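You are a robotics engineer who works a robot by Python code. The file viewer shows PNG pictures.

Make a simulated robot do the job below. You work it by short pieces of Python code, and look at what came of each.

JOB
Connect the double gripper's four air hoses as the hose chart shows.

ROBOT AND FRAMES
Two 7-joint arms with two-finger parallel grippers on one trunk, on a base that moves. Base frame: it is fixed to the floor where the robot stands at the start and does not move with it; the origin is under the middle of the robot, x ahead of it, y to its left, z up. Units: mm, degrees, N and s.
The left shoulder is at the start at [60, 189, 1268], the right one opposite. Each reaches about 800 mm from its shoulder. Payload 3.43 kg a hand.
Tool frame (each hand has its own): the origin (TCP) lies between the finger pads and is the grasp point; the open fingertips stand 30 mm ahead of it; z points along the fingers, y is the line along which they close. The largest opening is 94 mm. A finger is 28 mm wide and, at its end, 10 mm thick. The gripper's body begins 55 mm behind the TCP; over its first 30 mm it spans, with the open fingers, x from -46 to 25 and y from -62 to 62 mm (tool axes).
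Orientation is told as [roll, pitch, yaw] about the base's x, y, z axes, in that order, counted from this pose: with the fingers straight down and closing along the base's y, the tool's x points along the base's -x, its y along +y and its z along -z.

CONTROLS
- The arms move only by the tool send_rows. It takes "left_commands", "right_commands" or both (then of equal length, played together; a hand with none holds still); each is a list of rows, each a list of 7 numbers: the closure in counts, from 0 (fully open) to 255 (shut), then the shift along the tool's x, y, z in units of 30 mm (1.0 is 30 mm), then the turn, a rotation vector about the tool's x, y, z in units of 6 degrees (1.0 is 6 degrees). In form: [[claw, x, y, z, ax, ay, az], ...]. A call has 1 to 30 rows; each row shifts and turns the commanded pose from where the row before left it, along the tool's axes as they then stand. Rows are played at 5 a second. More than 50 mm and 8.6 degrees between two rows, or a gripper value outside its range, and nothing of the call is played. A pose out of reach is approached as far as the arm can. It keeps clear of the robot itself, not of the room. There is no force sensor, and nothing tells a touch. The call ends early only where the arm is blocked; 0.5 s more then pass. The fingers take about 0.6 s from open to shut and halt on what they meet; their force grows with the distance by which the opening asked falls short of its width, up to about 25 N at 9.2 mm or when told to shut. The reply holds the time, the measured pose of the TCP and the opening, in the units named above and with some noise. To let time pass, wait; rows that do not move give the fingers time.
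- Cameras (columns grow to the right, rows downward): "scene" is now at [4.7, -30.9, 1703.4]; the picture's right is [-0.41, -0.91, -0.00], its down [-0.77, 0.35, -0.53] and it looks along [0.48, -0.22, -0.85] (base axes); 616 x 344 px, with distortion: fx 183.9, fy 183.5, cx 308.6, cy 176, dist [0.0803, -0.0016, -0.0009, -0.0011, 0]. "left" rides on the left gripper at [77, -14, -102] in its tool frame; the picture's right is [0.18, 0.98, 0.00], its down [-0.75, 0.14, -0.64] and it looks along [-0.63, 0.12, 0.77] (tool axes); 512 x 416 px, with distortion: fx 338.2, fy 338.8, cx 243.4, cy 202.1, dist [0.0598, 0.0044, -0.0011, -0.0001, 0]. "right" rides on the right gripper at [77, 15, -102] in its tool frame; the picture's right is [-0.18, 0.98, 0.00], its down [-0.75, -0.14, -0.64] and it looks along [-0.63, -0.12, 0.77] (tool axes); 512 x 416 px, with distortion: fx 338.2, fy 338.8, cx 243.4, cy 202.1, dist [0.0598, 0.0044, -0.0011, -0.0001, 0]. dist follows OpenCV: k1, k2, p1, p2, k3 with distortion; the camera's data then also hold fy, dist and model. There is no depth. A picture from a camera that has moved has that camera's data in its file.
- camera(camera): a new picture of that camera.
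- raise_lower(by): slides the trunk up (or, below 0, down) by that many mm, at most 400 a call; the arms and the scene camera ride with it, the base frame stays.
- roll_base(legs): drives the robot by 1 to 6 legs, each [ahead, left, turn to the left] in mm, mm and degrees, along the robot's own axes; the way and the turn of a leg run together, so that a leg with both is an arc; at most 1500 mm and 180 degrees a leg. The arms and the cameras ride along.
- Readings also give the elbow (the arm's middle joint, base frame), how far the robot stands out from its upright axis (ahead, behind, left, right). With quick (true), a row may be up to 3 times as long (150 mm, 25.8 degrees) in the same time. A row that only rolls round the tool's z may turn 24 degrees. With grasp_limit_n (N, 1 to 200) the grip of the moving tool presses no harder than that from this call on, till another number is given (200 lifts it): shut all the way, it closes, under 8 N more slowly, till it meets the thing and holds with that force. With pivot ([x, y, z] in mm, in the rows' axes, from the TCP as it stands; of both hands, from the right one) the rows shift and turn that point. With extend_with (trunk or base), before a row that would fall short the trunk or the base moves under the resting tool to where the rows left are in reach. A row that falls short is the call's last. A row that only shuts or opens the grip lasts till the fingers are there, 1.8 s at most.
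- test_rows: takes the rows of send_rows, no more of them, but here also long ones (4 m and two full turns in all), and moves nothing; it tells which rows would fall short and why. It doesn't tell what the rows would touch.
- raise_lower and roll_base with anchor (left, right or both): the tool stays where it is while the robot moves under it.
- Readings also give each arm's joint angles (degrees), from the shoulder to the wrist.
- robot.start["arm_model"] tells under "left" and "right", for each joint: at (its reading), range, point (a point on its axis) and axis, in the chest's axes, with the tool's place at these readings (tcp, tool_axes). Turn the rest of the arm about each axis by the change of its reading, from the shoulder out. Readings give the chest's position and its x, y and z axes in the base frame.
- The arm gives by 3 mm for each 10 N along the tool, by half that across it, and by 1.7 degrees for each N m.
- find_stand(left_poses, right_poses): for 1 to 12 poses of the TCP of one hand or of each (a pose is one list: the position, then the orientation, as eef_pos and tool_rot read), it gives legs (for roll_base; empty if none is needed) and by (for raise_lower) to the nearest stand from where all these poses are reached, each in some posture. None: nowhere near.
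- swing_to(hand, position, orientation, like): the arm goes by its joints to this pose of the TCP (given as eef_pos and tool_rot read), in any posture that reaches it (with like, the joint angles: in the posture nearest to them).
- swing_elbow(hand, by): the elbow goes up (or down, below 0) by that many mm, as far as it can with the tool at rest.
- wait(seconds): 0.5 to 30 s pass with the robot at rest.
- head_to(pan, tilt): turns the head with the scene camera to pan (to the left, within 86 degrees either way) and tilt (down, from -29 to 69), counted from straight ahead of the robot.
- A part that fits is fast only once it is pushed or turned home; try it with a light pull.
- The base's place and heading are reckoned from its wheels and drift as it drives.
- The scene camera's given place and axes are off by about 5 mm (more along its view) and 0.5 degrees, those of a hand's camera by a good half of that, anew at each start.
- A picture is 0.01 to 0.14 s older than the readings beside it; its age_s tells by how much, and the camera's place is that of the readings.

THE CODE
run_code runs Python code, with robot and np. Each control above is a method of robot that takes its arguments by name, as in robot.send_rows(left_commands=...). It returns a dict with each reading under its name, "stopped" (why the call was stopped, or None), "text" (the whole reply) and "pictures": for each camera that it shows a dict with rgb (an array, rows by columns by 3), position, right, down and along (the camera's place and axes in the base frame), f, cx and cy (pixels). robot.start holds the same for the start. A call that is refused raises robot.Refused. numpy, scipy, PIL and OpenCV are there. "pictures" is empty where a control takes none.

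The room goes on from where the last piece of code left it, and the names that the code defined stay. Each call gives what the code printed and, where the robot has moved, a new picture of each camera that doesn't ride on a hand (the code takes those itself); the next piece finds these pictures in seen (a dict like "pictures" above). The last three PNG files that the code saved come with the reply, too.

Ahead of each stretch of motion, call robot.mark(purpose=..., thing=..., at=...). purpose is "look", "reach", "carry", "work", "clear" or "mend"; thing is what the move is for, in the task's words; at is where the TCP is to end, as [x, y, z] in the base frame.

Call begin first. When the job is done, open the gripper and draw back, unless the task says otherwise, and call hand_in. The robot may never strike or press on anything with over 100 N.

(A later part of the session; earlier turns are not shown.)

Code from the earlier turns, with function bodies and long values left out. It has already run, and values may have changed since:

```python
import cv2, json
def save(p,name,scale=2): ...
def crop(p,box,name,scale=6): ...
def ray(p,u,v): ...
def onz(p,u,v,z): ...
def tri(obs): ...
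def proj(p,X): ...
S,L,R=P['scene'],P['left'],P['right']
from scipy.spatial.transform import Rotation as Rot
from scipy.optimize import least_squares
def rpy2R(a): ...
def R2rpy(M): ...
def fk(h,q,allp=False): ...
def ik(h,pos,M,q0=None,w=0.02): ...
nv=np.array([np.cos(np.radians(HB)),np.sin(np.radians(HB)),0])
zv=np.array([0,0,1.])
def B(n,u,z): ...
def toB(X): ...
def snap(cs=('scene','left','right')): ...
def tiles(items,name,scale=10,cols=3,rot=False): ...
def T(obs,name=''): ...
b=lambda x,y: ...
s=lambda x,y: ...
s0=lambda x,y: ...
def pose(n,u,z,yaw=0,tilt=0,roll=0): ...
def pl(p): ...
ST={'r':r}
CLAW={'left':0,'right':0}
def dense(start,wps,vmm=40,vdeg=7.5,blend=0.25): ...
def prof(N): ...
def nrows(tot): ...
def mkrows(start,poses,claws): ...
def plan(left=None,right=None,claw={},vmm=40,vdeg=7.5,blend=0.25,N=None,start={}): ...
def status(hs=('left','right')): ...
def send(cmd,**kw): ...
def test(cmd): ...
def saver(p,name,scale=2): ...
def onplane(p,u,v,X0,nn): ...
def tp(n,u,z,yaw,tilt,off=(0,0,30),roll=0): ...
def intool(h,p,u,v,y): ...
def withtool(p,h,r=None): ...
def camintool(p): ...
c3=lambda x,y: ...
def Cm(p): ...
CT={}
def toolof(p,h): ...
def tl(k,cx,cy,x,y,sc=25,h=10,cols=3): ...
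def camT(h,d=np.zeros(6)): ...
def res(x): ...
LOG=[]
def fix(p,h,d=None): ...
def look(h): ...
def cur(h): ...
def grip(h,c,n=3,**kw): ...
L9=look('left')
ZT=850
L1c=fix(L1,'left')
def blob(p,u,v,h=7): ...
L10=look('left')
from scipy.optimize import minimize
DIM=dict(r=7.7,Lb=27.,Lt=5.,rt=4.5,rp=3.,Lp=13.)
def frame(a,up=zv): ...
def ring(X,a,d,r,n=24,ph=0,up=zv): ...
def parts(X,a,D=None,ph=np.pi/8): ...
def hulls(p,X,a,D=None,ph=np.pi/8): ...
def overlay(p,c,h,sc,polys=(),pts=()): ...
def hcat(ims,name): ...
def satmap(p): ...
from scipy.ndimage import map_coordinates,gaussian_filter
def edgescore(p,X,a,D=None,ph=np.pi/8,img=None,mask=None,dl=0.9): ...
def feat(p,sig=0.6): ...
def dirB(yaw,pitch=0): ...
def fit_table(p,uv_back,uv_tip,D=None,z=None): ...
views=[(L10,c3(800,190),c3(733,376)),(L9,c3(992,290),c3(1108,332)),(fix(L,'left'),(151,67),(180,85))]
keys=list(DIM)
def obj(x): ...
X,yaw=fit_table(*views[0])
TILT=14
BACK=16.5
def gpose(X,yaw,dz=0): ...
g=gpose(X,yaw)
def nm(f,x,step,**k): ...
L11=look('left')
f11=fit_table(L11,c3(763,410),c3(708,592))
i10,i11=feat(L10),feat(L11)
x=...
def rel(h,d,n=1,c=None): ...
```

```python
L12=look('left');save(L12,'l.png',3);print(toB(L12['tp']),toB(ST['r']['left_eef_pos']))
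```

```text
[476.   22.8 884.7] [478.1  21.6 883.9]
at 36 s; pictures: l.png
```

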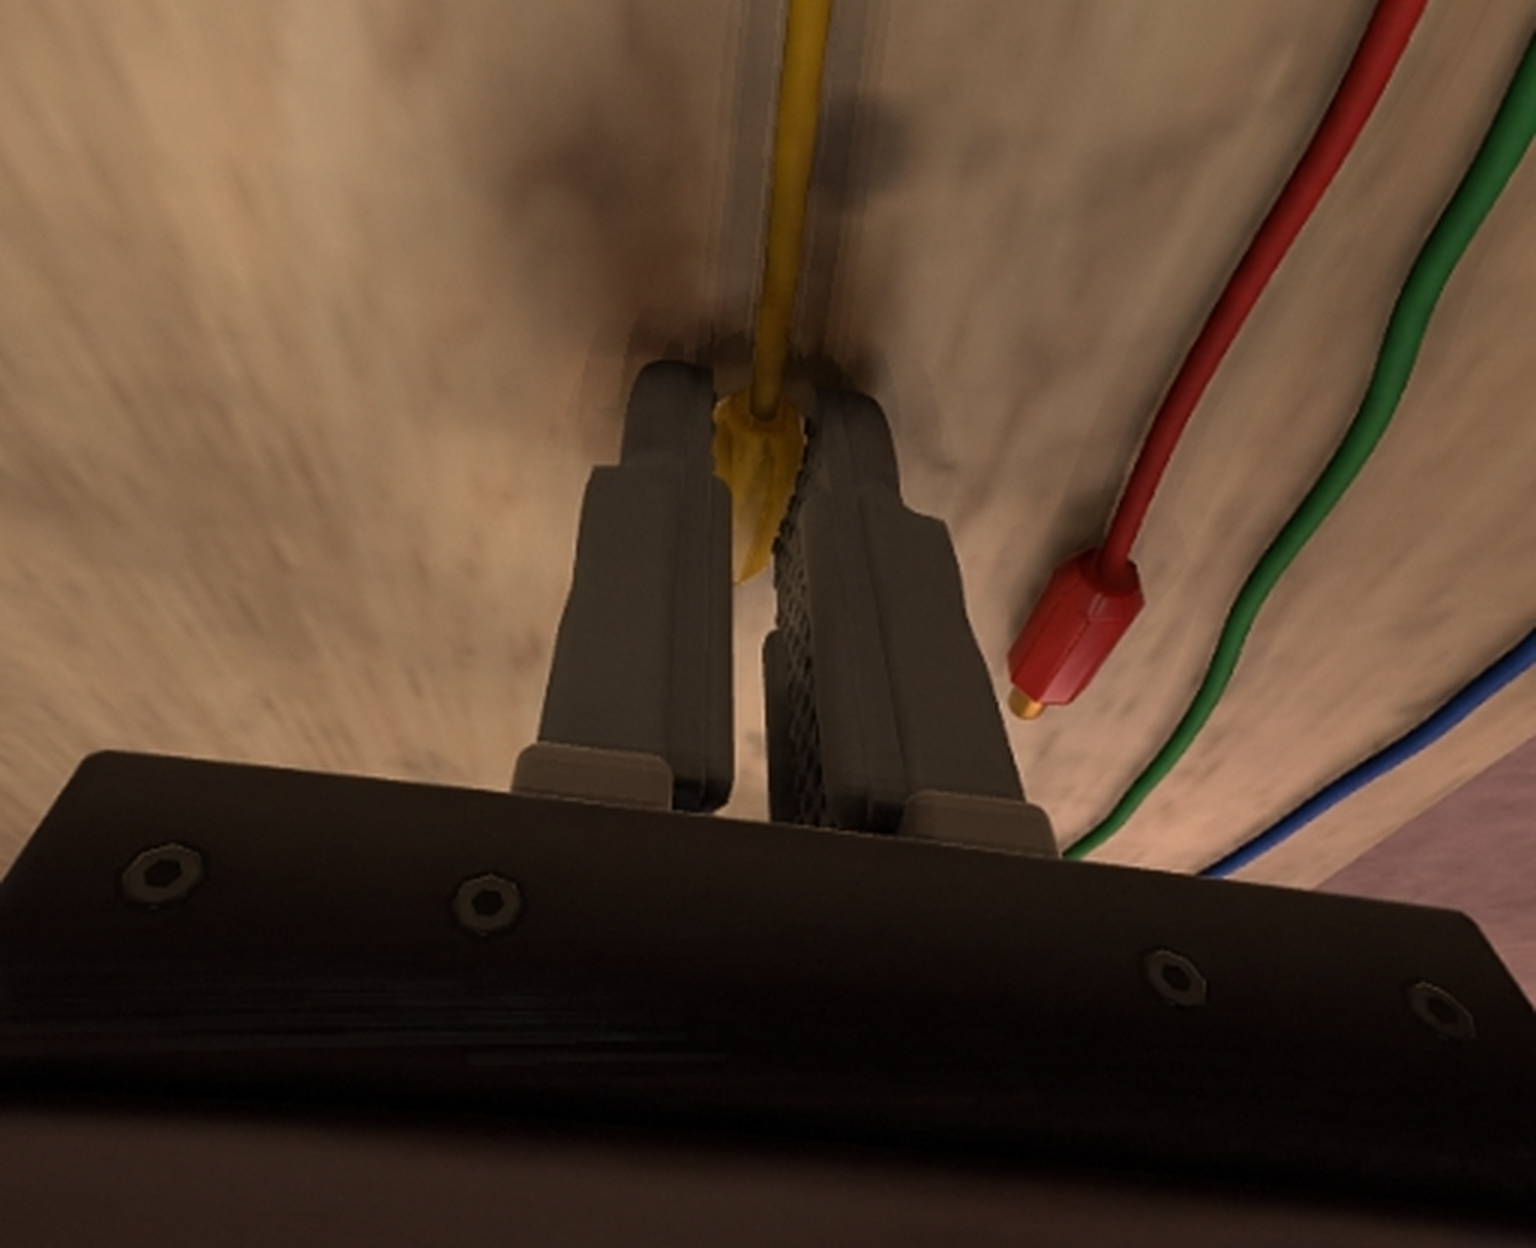

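```python
def inhand_from_open(p,uvb,uvt,dzc=0):
    zc=(p['tp']+p['tM']@[14,0,30])[2]-dzc
    X,yaw=fit_table(p,uvb,uvt,z=zc+DIM['r'])
    Xt=p['tM'].T@(B(*X)-p['tp']);at=p['tM'].T@dirB(yaw);print('table z',round(zc,1),'plug',X,round(yaw,1),'tool',Xt,at*100)
    return Xt,at
Xt,at=inhand_from_open(L11,c3(763,410),c3(708,592),0.2)
def W2(p,Xt,at): return p['tp']+p['tM']@Xt,p['tM']@at
Xh=Xt*[1,0,1];ah=at*[1,0,1];ah/=np.linalg.norm(ah)
hcat([overlay(p,(250,165),48,9,hulls(p,*W2(p,x_,a_))) for p,x_,a_ in ((L11,Xt,at),(L12,Xh,ah))],'a.png')
```

```text
table z 852.2 plug [480.    0.1 859.1] 81.9 tool [-15.8  -0.8  30.6] [-97.   -0.5  24.3]
at 36 s; pictures: a.png
```

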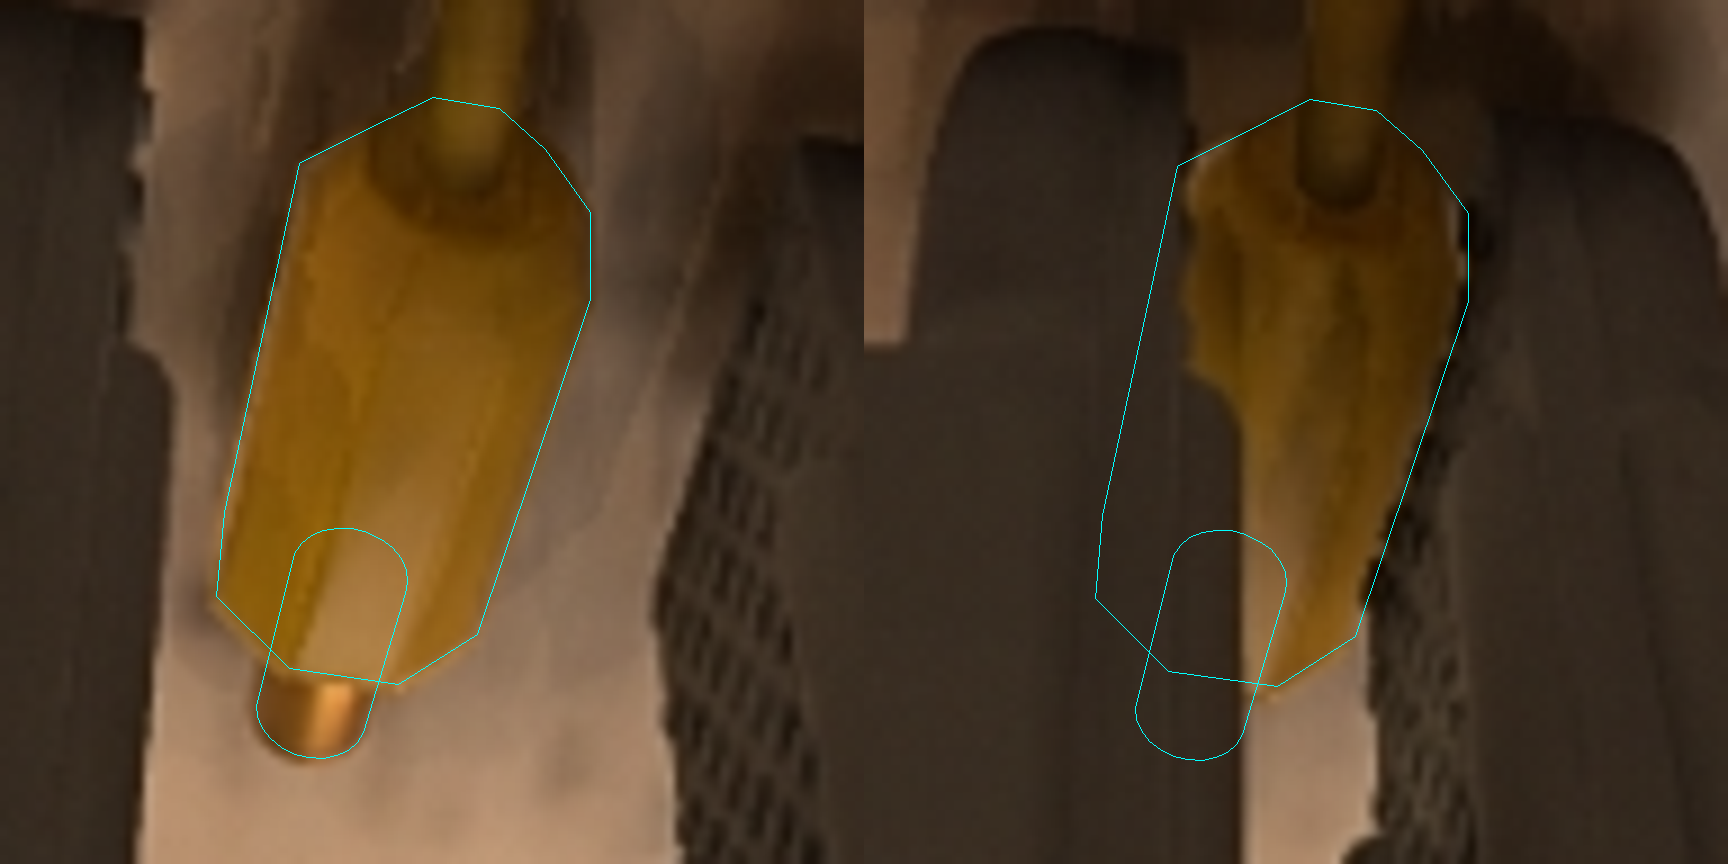

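```python
def edgescore(p,X,a,D=None,ph=np.pi/8,img=None,mask=None,dl=0.9):
    hb,hp=hulls(p,X,a,D,ph);sc=0
    for H,other,w in ((hb,hp,1),(hp,hb,.5)):
        Hn=np.roll(H,-1,0);seg=np.linalg.norm(Hn-H,axis=1);cs=np.r_[0,np.cumsum(seg)];N=160 if w==1 else 90
        t=(np.arange(N)+.5)*cs[-1]/N;i=np.searchsorted(cs,t)-1;fr=((t-cs[i])/seg[i])[:,None];Q=H[i]*(1-fr)+Hn[i]*fr
        e=(Hn[i]-H[i])/seg[i][:,None];nrm=np.stack([e[:,1],-e[:,0]],1)
        if np.mean(np.sum((Q-H.mean(0))*nrm,1))<0:nrm=-nrm
        ok=np.clip(np.array([-cv2.pointPolygonTest(other,(float(x),float(y)),True) for x,y in Q]),0,1)
        if mask is not None: ok=ok*map_coordinates(mask,[Q[:,1],Q[:,0]],order=1)
        A=np.stack([map_coordinates(c,[(Q-dl*nrm)[:,1],(Q-dl*nrm)[:,0]],order=1)-map_coordinates(c,[(Q+dl*nrm)[:,1],(Q+dl*nrm)[:,0]],order=1) for c in img],1)
        sc+=w*100*np.sum(ok*np.linalg.norm(A,axis=1))/max(ok.sum(),10)
    return sc
def feat(p,sig=0.5):
    g=np.asarray(p['rgb']).astype(float)/100;m=g@[.3,.59,.11]
    return [gaussian_filter(x,sig) for x in (.7*(g[...,0]-m),.7*(g[...,1]-m),.7*(g[...,2]-m),m)]
vs=[(L10,859.1,[480.6,1,81.6]),(L11,859.1,[480,0,81.9]),(L9,858,[598.7,71,86]),(fix(L,'left'),858,[418.4,-28,88])]
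ims=[feat(v[0]) for v in vs]
x=np.r_[6.8,26,4.5,4,3.05,13,np.concatenate([v[2] for v in vs])]
def one(i,D,y): return -edgescore(vs[i][0],B(y[0],y[1],vs[i][1]),dirB(y[2]),D,img=ims[i])
obj=lambda x:sum(one(i,dict(zip(keys,x[:6])),x[6+3*i:9+3*i]) for i in range(4))
for it in range(3): x=nm(obj,x,np.r_[np.ones(6)*.3,np.tile([.4,.4,1.],4)],maxfev=1200,adaptive=True)
np.set_printoptions(precision=2);print(x);D=dict(zip(keys,x[:6]))
hcat([overlay(v[0],proj(v[0],B(x[6+3*i],x[7+3*i],858)-10*dirB(x[8+3*i]))[0],h,sc,hulls(v[0],B(x[6+3*i],x[7+3*i],v[1]),dirB(x[8+3*i]),D)) for (i,v),(h,sc) in zip(enumerate(vs),[(44,7),(44,7),(27,8),(20,8)])],'a.png')
```

```text
[  6.84  25.73   4.37   4.56   3.44  12.53 480.86   0.71  81.2  480.19
  -0.41  81.49 597.55  71.27  84.08 417.92 -28.33  87.36]
at 36 s; pictures: a.png
```

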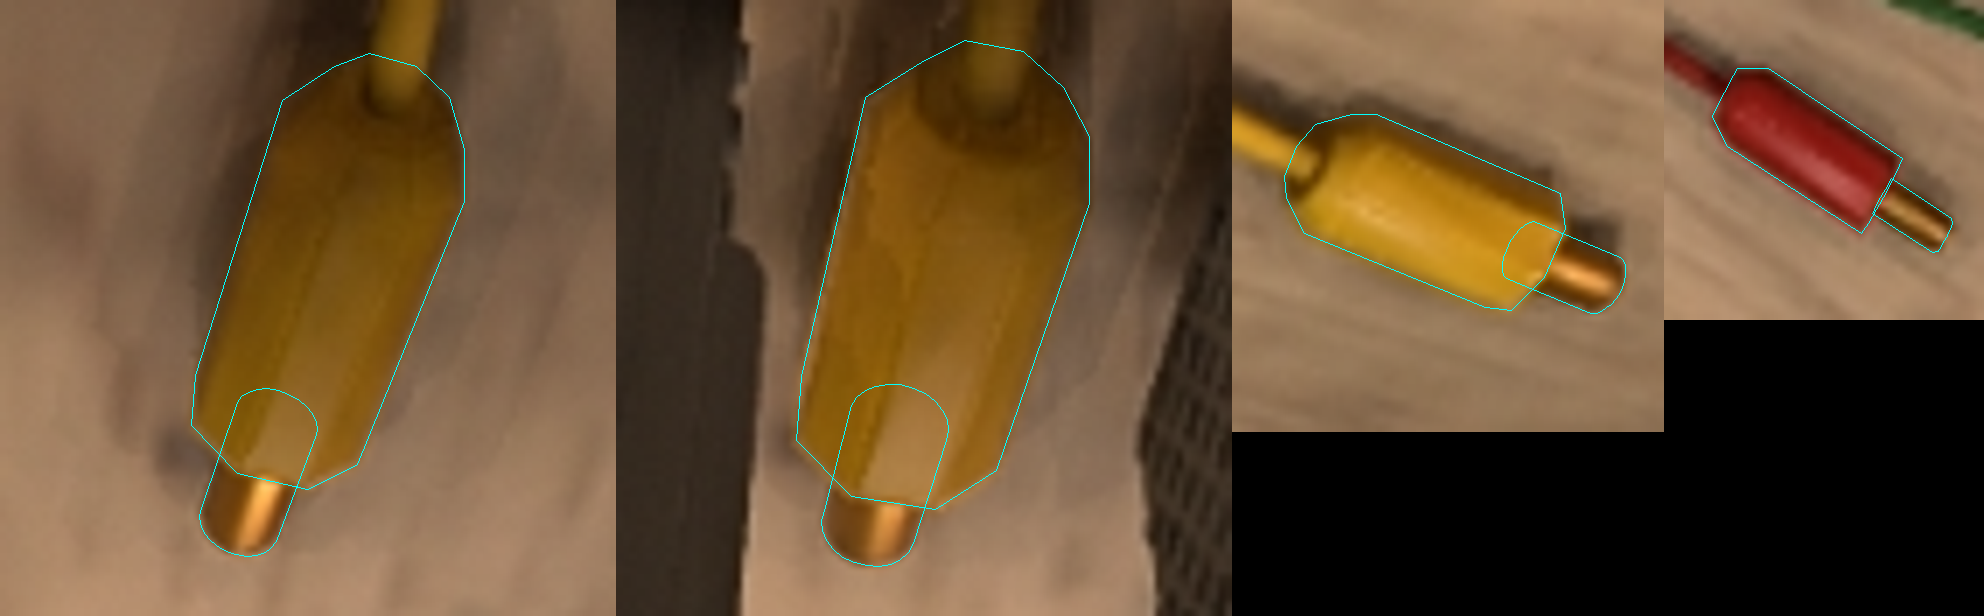

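```python
DIM.update(r=6.8,Lb=25.7,Lt=4.4,rt=4.4,rp=3.25,Lp=12.6)
Xt,at=inhand_from_open(L11,c3(763,410),c3(708,592),0.2)
HOLD={}
def sethold(h,Xt,at,y=0.):
    a=at*[1,0,1];a/=np.linalg.norm(a);X=Xt.copy();X[1]=y
    HOLD[h]=dict(X=X,a=a,tip=X+a*DIM['Lp'],tilt=np.degrees(np.arctan2(a[2],-a[0])));print(HOLD[h])
sethold('left',Xt,at,-0.3)
PORT={'1':np.array([672.,-8,899.5]),'2':np.array([672.,36.1,899.5]),'3':np.array([671.5,80.2,899.5]),'4':np.array([671,124.4,899.5]),'A':np.array([670.5,282.1,899]),'B':np.array([670.5,326.5,899]),'C':np.array([670.5,371,899]),'D':np.array([670.5,415,899])}
FY=0.
def ppose(h,n,u,z,yaw=None): return tp(n,u,z,FY if yaw is None else yaw,HOLD[h]['tilt'],off=HOLD[h]['tip'])
def tipnow(h,p=None):
    pos,M=(p['tp'],p['tM']) if p else cur(h);return toB(pos+M@HOLD[h]['tip'])
t0=tipnow('left');print(t0)
P_=PORT['2']
W=[ppose('left',t0[0]+3,t0[1],t0[2]+35,78),ppose('left',560,10,915,35),ppose('left',P_[0]-40,P_[1],P_[2])]
robot.mark(purpose="carry",thing="yellow air hose plug to valve port 2",at=[float(x) for x in ppose('left',P_[0]-5,*P_[1:])[0]])
cmd=plan(left=W,vmm=30);test(cmd);send(cmd)
```

```text
table z 852.2 plug [480.23  -0.74 858.96] 81.5 tool [-16.6   -0.93  30.87] [-96.98  -1.29  24.34]
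{'X': array([-16.6 ,  -0.3 ,  30.87]), 'a': array([-0.97, -0.  ,  0.24]), 'tip': array([-28.82,  -0.3 ,  33.94]), 'tilt': np.float64(14.089979377486683)}
[481.15 -13.1  858.76]
14 rows: every row is in reach
left [594.32  36.15 920.71] rpy [ -0.09 -14.57  -0.02] open 13.1 q [-9.3, 66.8, 2.5, 87.5, -13.1, 8.9, 21.9]
t 39.1 stopped None chest [  45.76  151.36 1267.4 ]
at 39 s; pictures: scene
```

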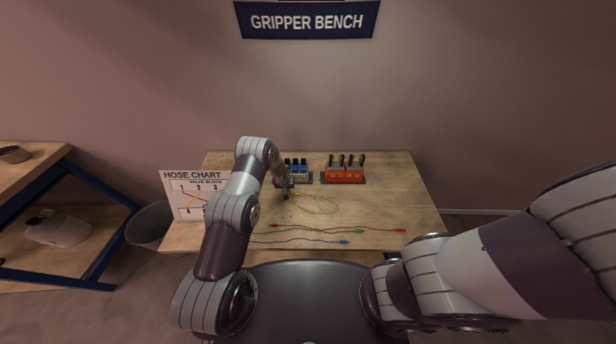

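```python
L13=look('left');save(L13,'l.png',3);print(tipnow('left',L13))
def held(p): return W2(p,HOLD[p['h']]['X'],HOLD[p['h']]['a'])
def show(p,name='a.png',ks='1234',c=(250,190),h=110,sc=6):
    polys=hulls(p,*held(p))+[proj(p,ring(B(*PORT[k]),nv,0,3.7)) for k in ks]
    overlay(p,c,h,sc,polys).save(name)
show(L13)
```

```text
[630.76  36.52 895.11]
at 39 s; pictures: l.png, a.png
```

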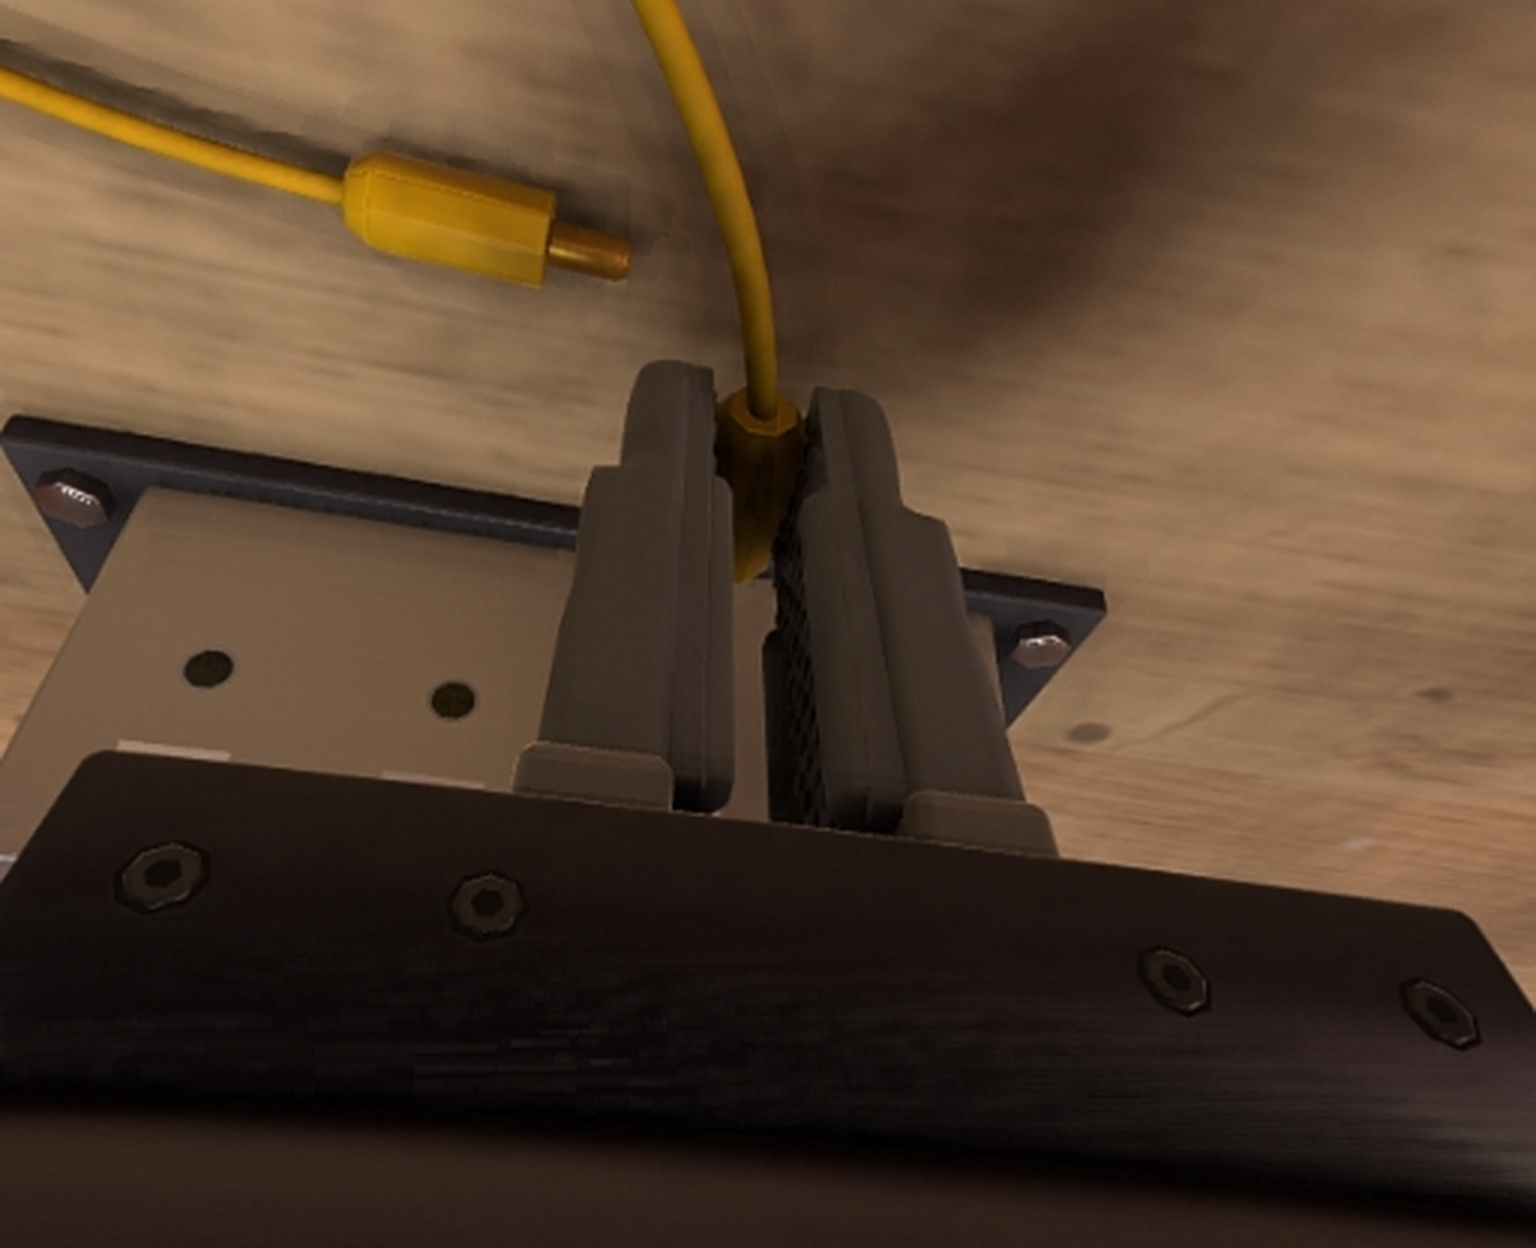

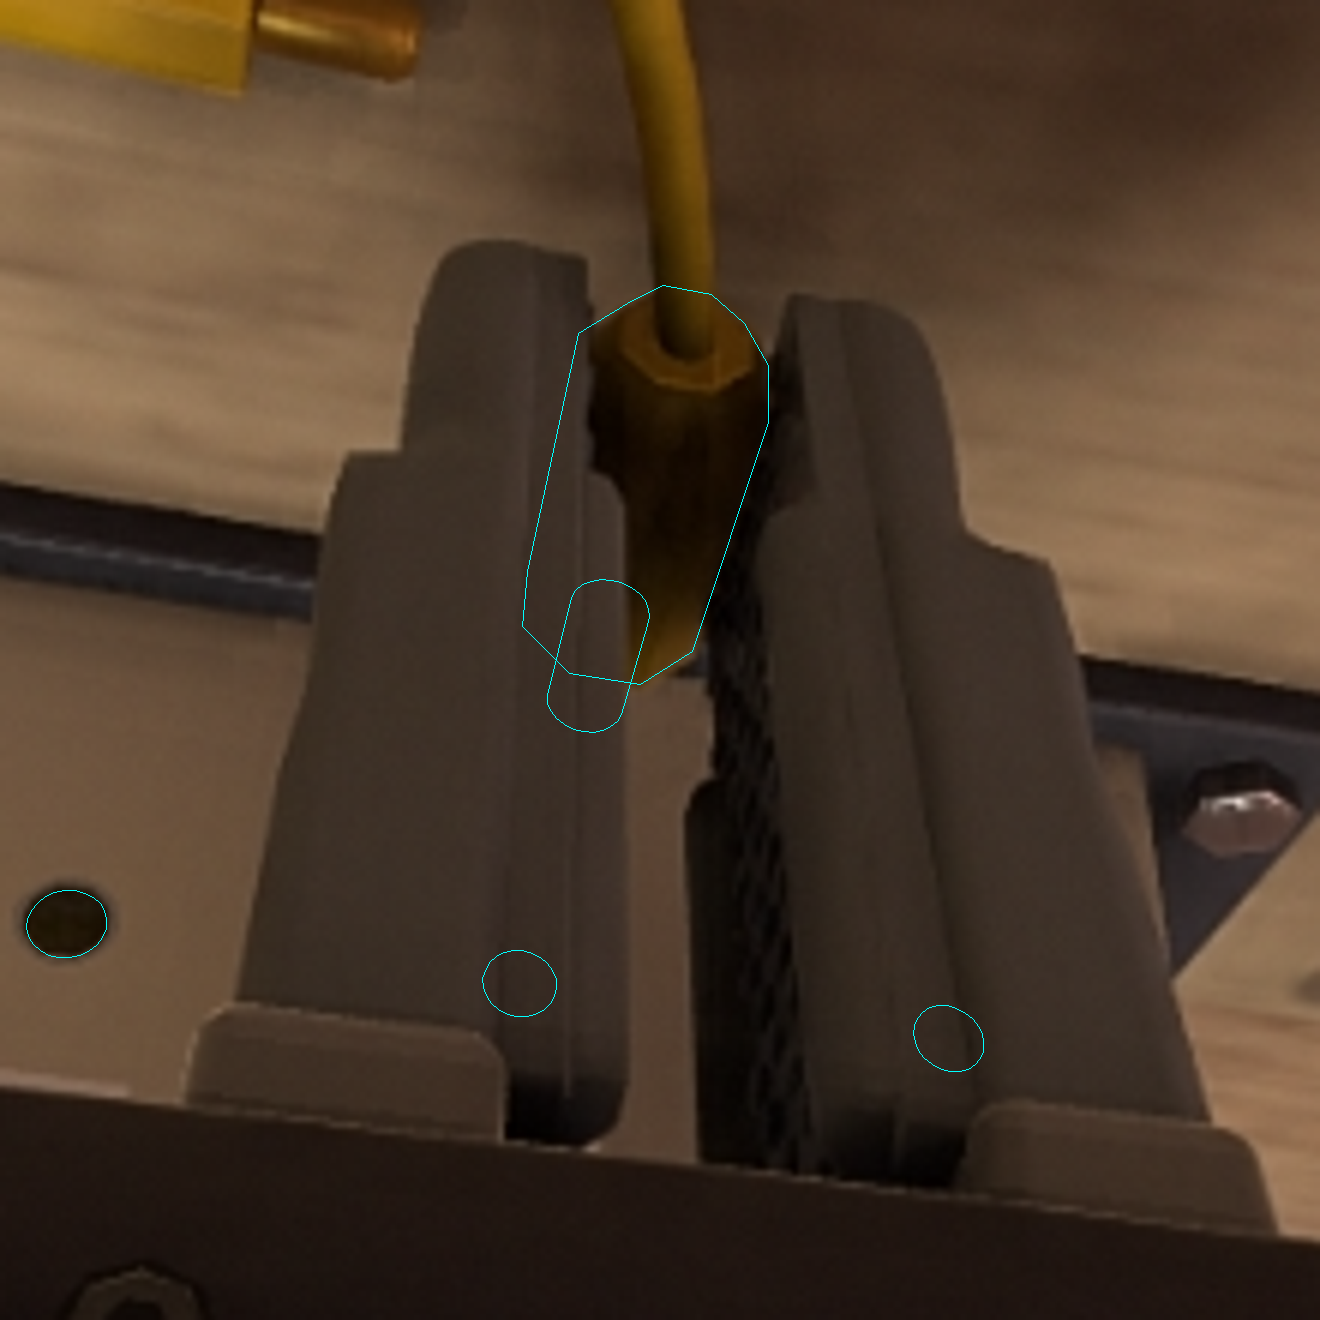

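```python
tiles([(L13,(4,140),10),(L13,(368,198),10),(L13,(69,222),10),(L9,(233,122),10),(L9,(417,174),10),(L9,(274,173),10),(L1c,(223,206),10),(L1c,(339,223),10),(L13,(151,233),10)],'a.png',20)
print(blob(L13,69,222,12),blob(L13,151,233,12))
```

```text
[ 69.09 222.53] [150.6  233.03]
at 39 s; pictures: a.png
```

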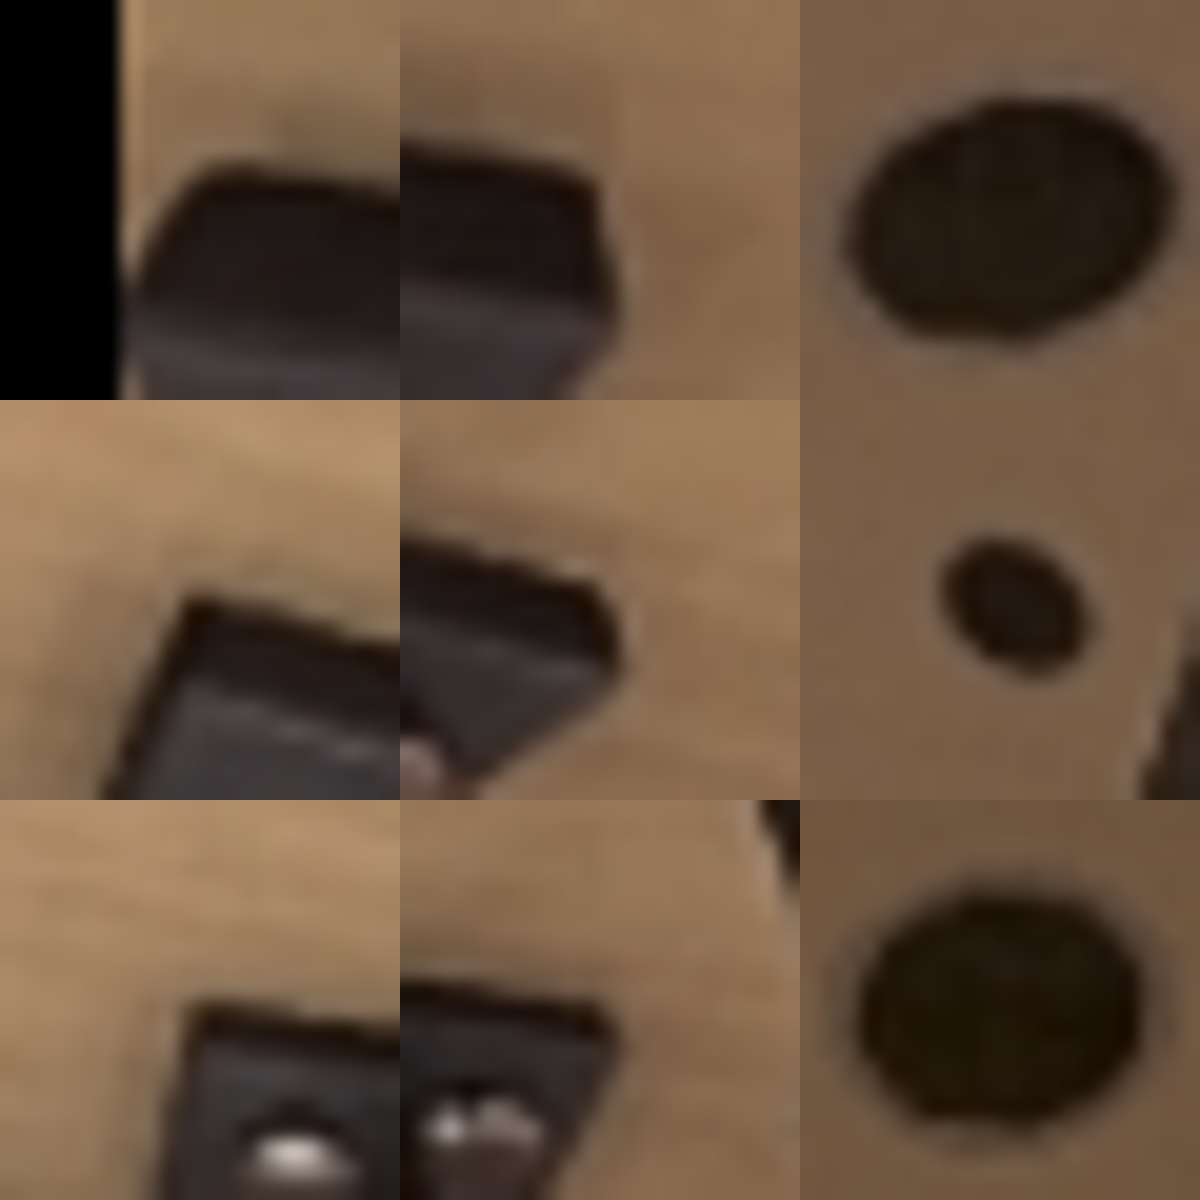

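```python
VIEWS={'L1':(L1c,2.0,0.2),'L9':(L9,0.6,0.1),'L13':(L13,0.6,0.1)}
OBS=[]
def addport(vn,k,uv,h): OBS.append((vn,k,blob(VIEWS[vn][0],*uv,h=h),0.15))
for k,xy in {'1':(1458,379),'2':(1298,356),'3':(1137,333),'4':(975,310),'A':(360,224),'B':(178,199)}.items(): addport('L1',k,b(*xy),4)
for k,xy in {'1':(1151,603),'4':(824,519),'A':(346,395),'B':(186,353)}.items(): addport('L9',k,c3(*xy),7)
addport('L13','4',(69,222),12);addport('L13','3',(151,233),12)
t20=lambda k,cx,cy,x,y:np.array(tl(k,cx,cy,x,y%400,sc=20))
OBS+=[('L13','vR',t20(0,4,140,200,160),.5),('L13','vL',t20(1,368,198,597,172),.5),('L9','vR',t20(3,233,122,188,588),.5),('L9','vL',t20(4,417,174,600,585),.5),('L1','vR',t20(6,223,206,190,997),.5),('L1','vL',t20(7,339,223,610,1003),.5),
 ('L1','k1',np.array([405/2-.25,329/2-.25]),.6),('L9','k1',np.array(c3(616,97)),.8),('L1','k2',np.array([455/2-.25,326/2-.25]),.6),('L9','k2',np.array(c3(777,115)),.8),('L13','k3',np.array(c3(1090,733)),.5),('L1','k3',np.array(b(1615,430)),.5)]
def perturb(p,d,rc=np.zeros(3)):
    C=Rot.from_rotvec(np.radians(d[3:])).as_matrix()@np.stack([p['right'],p['down'],p['along']],1)@Rot.from_rotvec(np.radians(rc)).as_matrix();q=dict(p)
    q.update(position=p['position']+d[:3],right=C[:,0],down=C[:,1],along=C[:,2]);return q
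def model(m):
    # m: n,u,z of port1, yaw, spacing, table z, plate ahead, plate margin, A u offset, A n offset, A z offset, spacing2, k1,k2,k3 (n,u)
    a=dirB(m[3]);w=np.cross(a,zv);o=B(*m[:3]);F={}
    for i,k in enumerate('1234'):F[k]=o+w*m[4]*i
    for i,k in enumerate('ABCD'):F[k]=o+w*(m[8]+m[11]*i)+a*m[9]+zv*m[10]
    F['vL']=F['1']-w*m[7]-a*m[6]+zv*(m[5]-m[2]);F['vR']=F['4']+w*m[7]-a*m[6]+zv*(m[5]-m[2])
    for i,k in enumerate(['k1','k2','k3']):F[k]=B(m[12+2*i],m[13+2*i],m[5])
    return F
m0=np.array([672,-8,899.5,0,44.1,852,6,50,290,0,0,44.1,578,223,569,181,730,-80.])
def BA():
    vn=list(VIEWS);NM=len(m0)
    def res(x):
        F=model(x[:NM]);rc=x[NM:NM+3];o=list(rc/0.25);cams={}
        for i,k in enumerate(vn):
            d=x[NM+3+6*i:NM+9+6*i];cams[k]=perturb(VIEWS[k][0],d,rc if VIEWS[k][0]['h']=='left' else np.zeros(3));o+=list(d[:3]/VIEWS[k][1])+list(d[3:]/VIEWS[k][2])
        for v,k,uv_,sg in OBS:o+=list((proj(cams[v],F[k])[0]-uv_)/sg)
        return np.array(o)
    s_=least_squares(res,np.r_[m0,np.zeros(3+6*len(vn))]);sd=np.sqrt(np.diag(np.linalg.pinv(s_.jac.T@s_.jac)))
    print('m',s_.x[:12],'\nsd',sd[:12],'\nrc',s_.x[NM:NM+3],'chi2',2*s_.cost,len(s_.fun)-len(s_.x))
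    for i,k in enumerate(vn):print(k,toB(s_.x[NM+3+6*i:NM+6+6*i]),s_.x[NM+6+6*i:NM+9+6*i])
    print(s_.fun[3+6*len(vn):])
    return s_.x
xb=BA();F=model(xb[:18]);print({k:toB(F[k]) for k in '1234ABCD'})
```

```text
m [684.91  -7.52 891.86  -3.46  45.85 831.91  14.11  54.34 295.76   2.47
  -0.27  43.89] 
sd [1.28 1.08 1.16 0.25 0.19 1.38 0.6  0.42 1.09 2.78 2.34 0.46] 
rc [ 0.66 -0.65  1.34] chi2 11439.320407063571 30
L1 [ -5.95   4.39 -10.84] [ 0.44 -1.91 -0.04]
L9 [ 1.76  2.59 -1.95] [ 0.18 -0.15 -0.11]
L13 [-1.23 -2.99  2.93] [-0.12  0.72 -0.15]
[  3.81  -8.32   2.32  -7.93  -0.57  -7.95  -4.36  -8.55  -1.64  -1.26
  -1.01  -1.05   0.86  -3.27  -5.77  -7.23   0.64   1.     0.49   0.18
   6.4    6.67  -4.74   9.32   3.61 -35.71  -6.98 -22.95   0.5   10.15
   8.64  19.67  -1.76  62.46   2.7   64.03  -0.46  -0.99   0.19   0.58
   0.46  -0.78  -0.36   0.37  -2.25   2.13   5.07  -4.32]
{'1': array([684.91,  -7.52, 891.86]), '2': array([682.14,  38.25, 891.86]), '3': array([679.37,  84.02, 891.86]), '4': array([676.6 , 129.79, 891.86]), 'A': array([669.51, 287.85, 891.59]), 'B': array([666.86, 331.65, 891.59]), 'C': array([664.21, 375.46, 891.59]), 'D': array([661.57, 419.27, 891.59])}
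at 39 s; pictures: none, as the robot has not moved
```

```python
t20=lambda k,cx,cy,x,y:np.array(tl(k,cx,cy,x,y,sc=20))
OBS[14:18]=[('L9','vR',t20(3,233,122,188,588),.5),('L9','vL',t20(4,417,174,600,585),.5),('L1','vR',t20(6,223,206,190,997),.5),('L1','vL',t20(7,339,223,610,1003),.5)]
xb=BA();F=model(xb[:18]);print({k:toB(F[k]) for k in '1234ABCD'})
```

```text
m [671.65  -7.94 899.67  -0.6   43.85 850.15   4.08  51.57 289.11   1.36
  -1.21  43.98] 
sd [1.21 1.04 1.11 0.25 0.18 1.31 0.6  0.42 1.07 2.49 2.08 0.43] 
rc [ 0.03  0.1  -0.08] chi2 5.481729685158471 30
L1 [ 1.49 -0.15 -1.53] [-0.05  0.01  0.05]
L9 [-0.45  0.11  0.21] [0.02 0.02 0.04]
L13 [ 0.32 -0.09 -0.08] [-0.01 -0.01 -0.03]
[-0.39 -0.29  0.08  0.09 -0.03  0.18 -0.15 -0.2  -0.06  0.22  0.27  0.02
  0.2  -0.2  -0.09  0.21  0.04 -0.1  -0.12 -0.02 -0.05 -0.02  0.23  0.11
 -0.01 -0.25 -0.54  0.07 -0.39 -0.23  0.64  0.43  0.46  0.18 -0.15  0.16
  0.07 -0.38 -0.08  0.2   0.12 -0.02 -0.08 -0.   -0.16 -0.01  0.4  -0.03]
{'1': array([671.65,  -7.94, 899.67]), '2': array([671.19,  35.91, 899.67]), '3': array([670.74,  79.76, 899.67]), '4': array([670.28, 123.61, 899.67]), 'A': array([670.  , 281.17, 898.47]), 'B': array([669.54, 325.15, 898.47]), 'C': array([669.08, 369.12, 898.47]), 'D': array([668.62, 413.1 , 898.47])}
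at 39 s; pictures: none, as the robot has not moved
```

```python
mm=xb[:18].copy();FY=-0.6
F=model(mm);PORT={k:toB(F[k]) for k in '1234ABCD'}
af=dirB(FY);wf=np.cross(af,zv)
def locate(p,obs,sp=1.5,sr=0.1,verbose=True):
    def res(d):
        q=perturb(p,d);return np.r_[d[:3]/sp,d[3:]/sr,np.concatenate([(proj(q,F[k])[0]-uv_)/sg for k,uv_,sg in obs])]
    s_=least_squares(res,np.zeros(6));q=perturb(p,s_.x)
    Rr=Rot.from_rotvec(np.radians(s_.x[3:])).as_matrix();q['tM']=Rr@p['tM'];q['tp']=q['position']+Rr@(p['tp']-p['position'])
    if verbose:print('cam shift',toB(s_.x[:3]),s_.x[3:],'res',s_.fun[6:])
    return q
def autoports(p,ks,h=13):
    o=[]
    for k in ks:
        c=proj(p,F[k])[0];c2=blob(p,*c,h=h);o.append((k,c2,0.2))
    return o
def err(q,k):
    """pin tip relative to port k: [ahead of face, to the right, up], and axis yaw/pitch errors"""
    H=HOLD[q['h']];t=q['tp']+q['tM']@H['tip']-F[k];a=q['tM']@H['a']
    e=np.array([t@af,t@wf,t[2]]);print('tip rel. port',k,e,'yaw',round(np.degrees(-a@wf),2),'pitch',round(np.degrees(a[2]),2));return e,a
def towards(q,k,gap,**kw):
    """rows that take the pin from its located pose to gap mm before port k"""
    h=q['h'];t=toB(F[k]-af*gap);goal=ppose(h,*t)
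    return plan(**{h:[goal]},start={h:(q['tp'],q['tM'])},**kw)
q=locate(L13,autoports(L13,'34')+[(o[1],o[2],o[3]) for o in OBS if o[0]=='L13' and o[1] in('vL','vR')]);err(q,'2')
send(towards(q,'2',6,vmm=14))
```

```text
cam shift [ 0.36 -0.35 -0.17] [-0.02  0.01  0.01] res [ 0.11 -0.   -0.06  0.13  0.06 -0.07 -0.18 -0.29]
tip rel. port 2 [-40.08   0.69  -4.74] yaw 0.57 pitch 0.48
left [630.99  33.79 927.1 ] rpy [  0.03 -13.97  -1.11] open 13.1 q [-8.4, 71.7, -1.5, 78.5, -5.2, 17.4, 12.0]
t 40.5 stopped None chest [  45.76  151.36 1267.4 ]
at 40 s; pictures: scene
```

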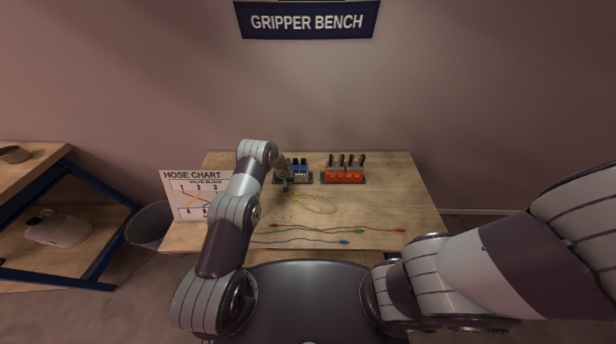

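```python
L14=look('left');save(L14,'l.png',3)
q=locate(L14,autoports(L14,'34',14));err(q,'2');err(L14,'2');show(q,h=130,sc=5)
```

```text
cam shift [-1.13  1.11 -0.98] [-0.01  0.03 -0.01] res [ 0.01 -0.26 -0.05  0.18]
tip rel. port 2 [-5.2   0.07  0.42] yaw -0.51 pitch -0.14
tip rel. port 2 [-4.06 -1.09  1.45] yaw -0.5 pitch -0.12
at 40 s; pictures: l.png, a.png
```

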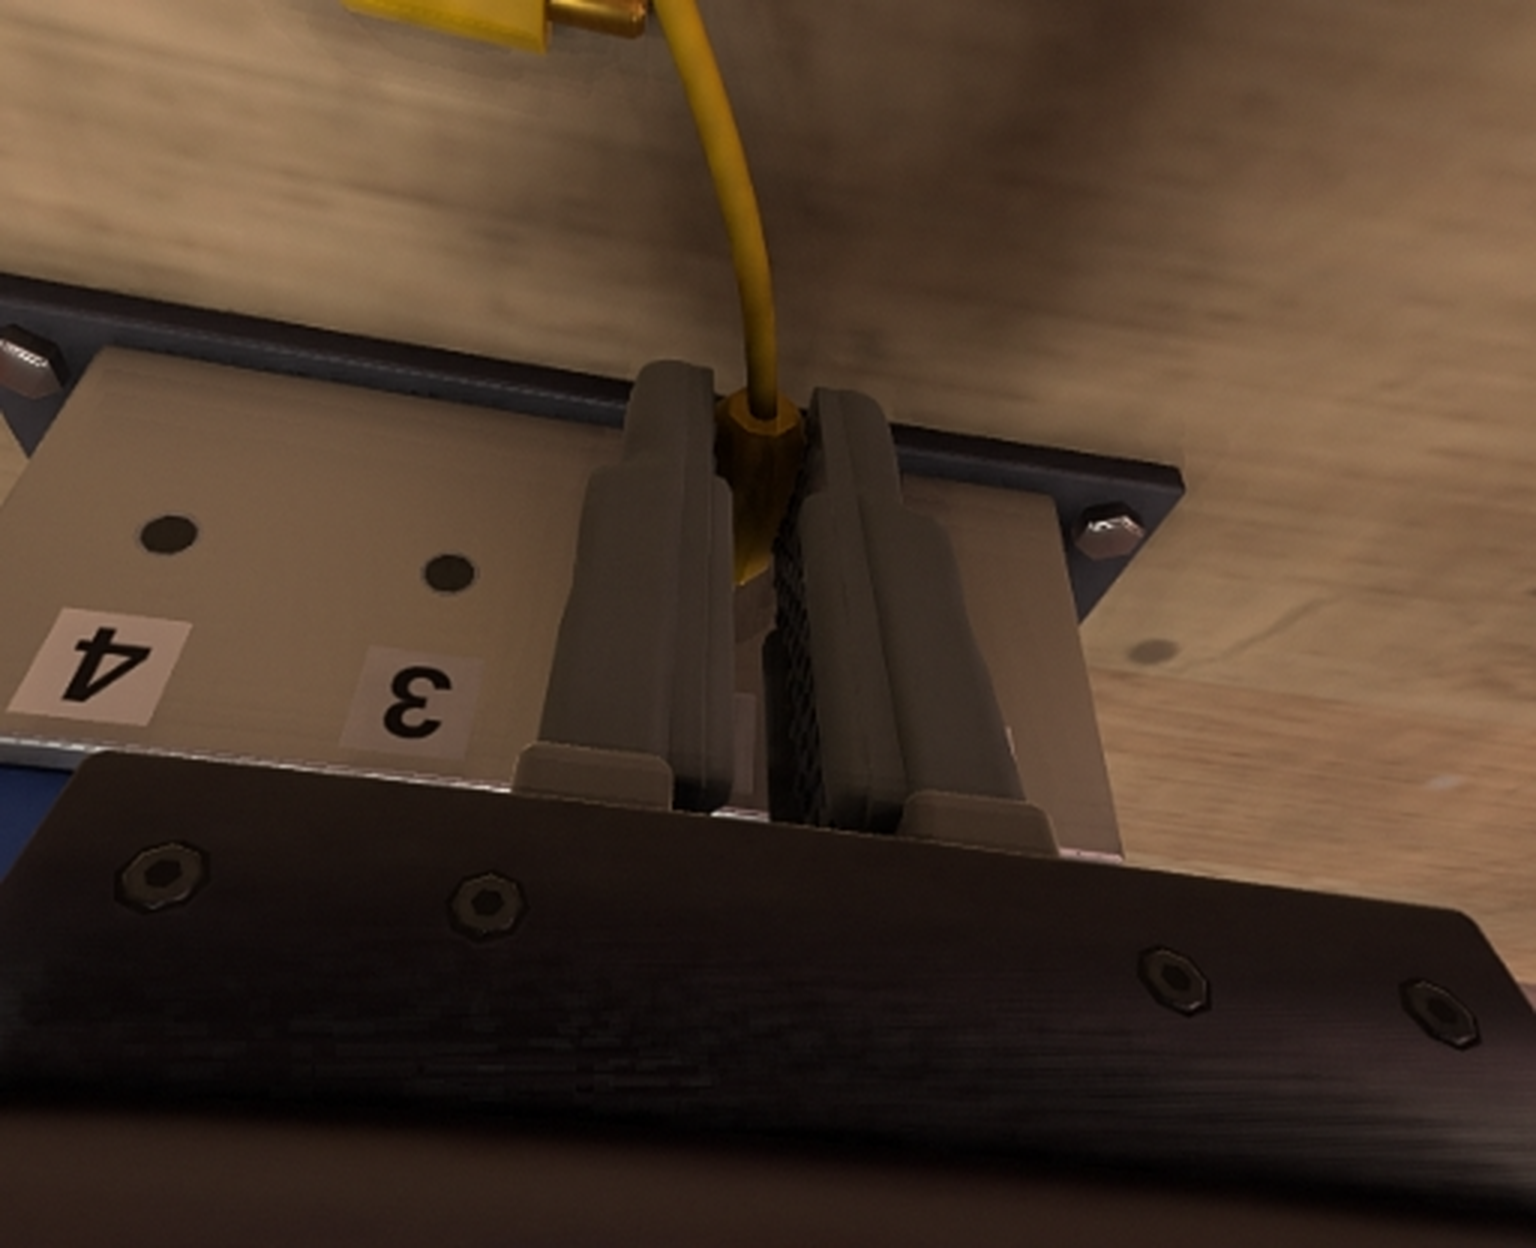

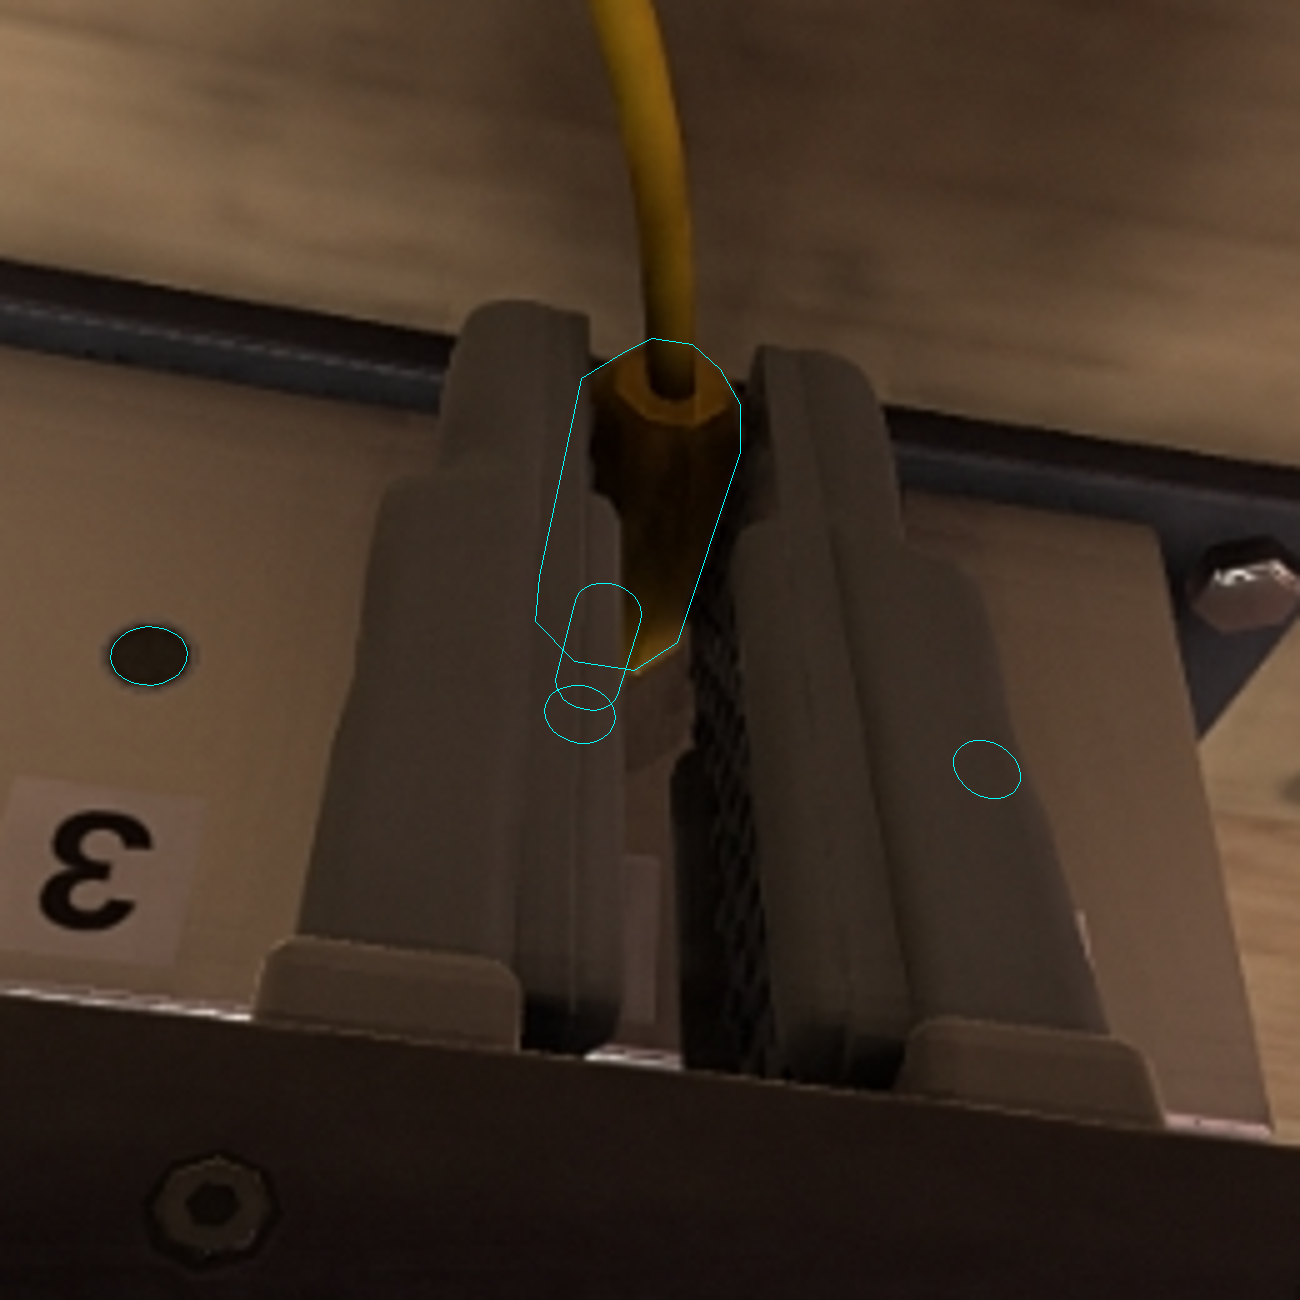

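```python
robot.mark(purpose="work",thing="yellow air hose plug into valve port 2",at=[float(x) for x in ppose('left',*toB(F['2']+af*12.6))[0]])
send({'left_commands':rel('left',af*3-zv*0.4,1)+rel('left',af*8.5,2)})
L15=look('left');q=locate(L15,autoports(L15,'34',14));err(q,'2');err(L15,'2');show(q,h=130,sc=5)
```

```text
left [640.12  35.08 926.32] rpy [  0.14 -13.51  -0.93] open 13.1 q [-8.3, 73.8, -2.6, 74.9, -4.4, 20.6, 11.2]
t 41.4 stopped None chest [  44.73  150.7  1268.  ]
cam shift [-0.99  0.18 -0.6 ] [-0.02  0.02  0.01] res [ 0.11 -0.41 -0.1   0.35]
tip rel. port 2 [ 3.86  0.14 -0.26] yaw -0.29 pitch -0.6
tip rel. port 2 [ 4.88 -0.07  0.38] yaw -0.3 pitch -0.58
at 41 s; pictures: scene, a.png
```

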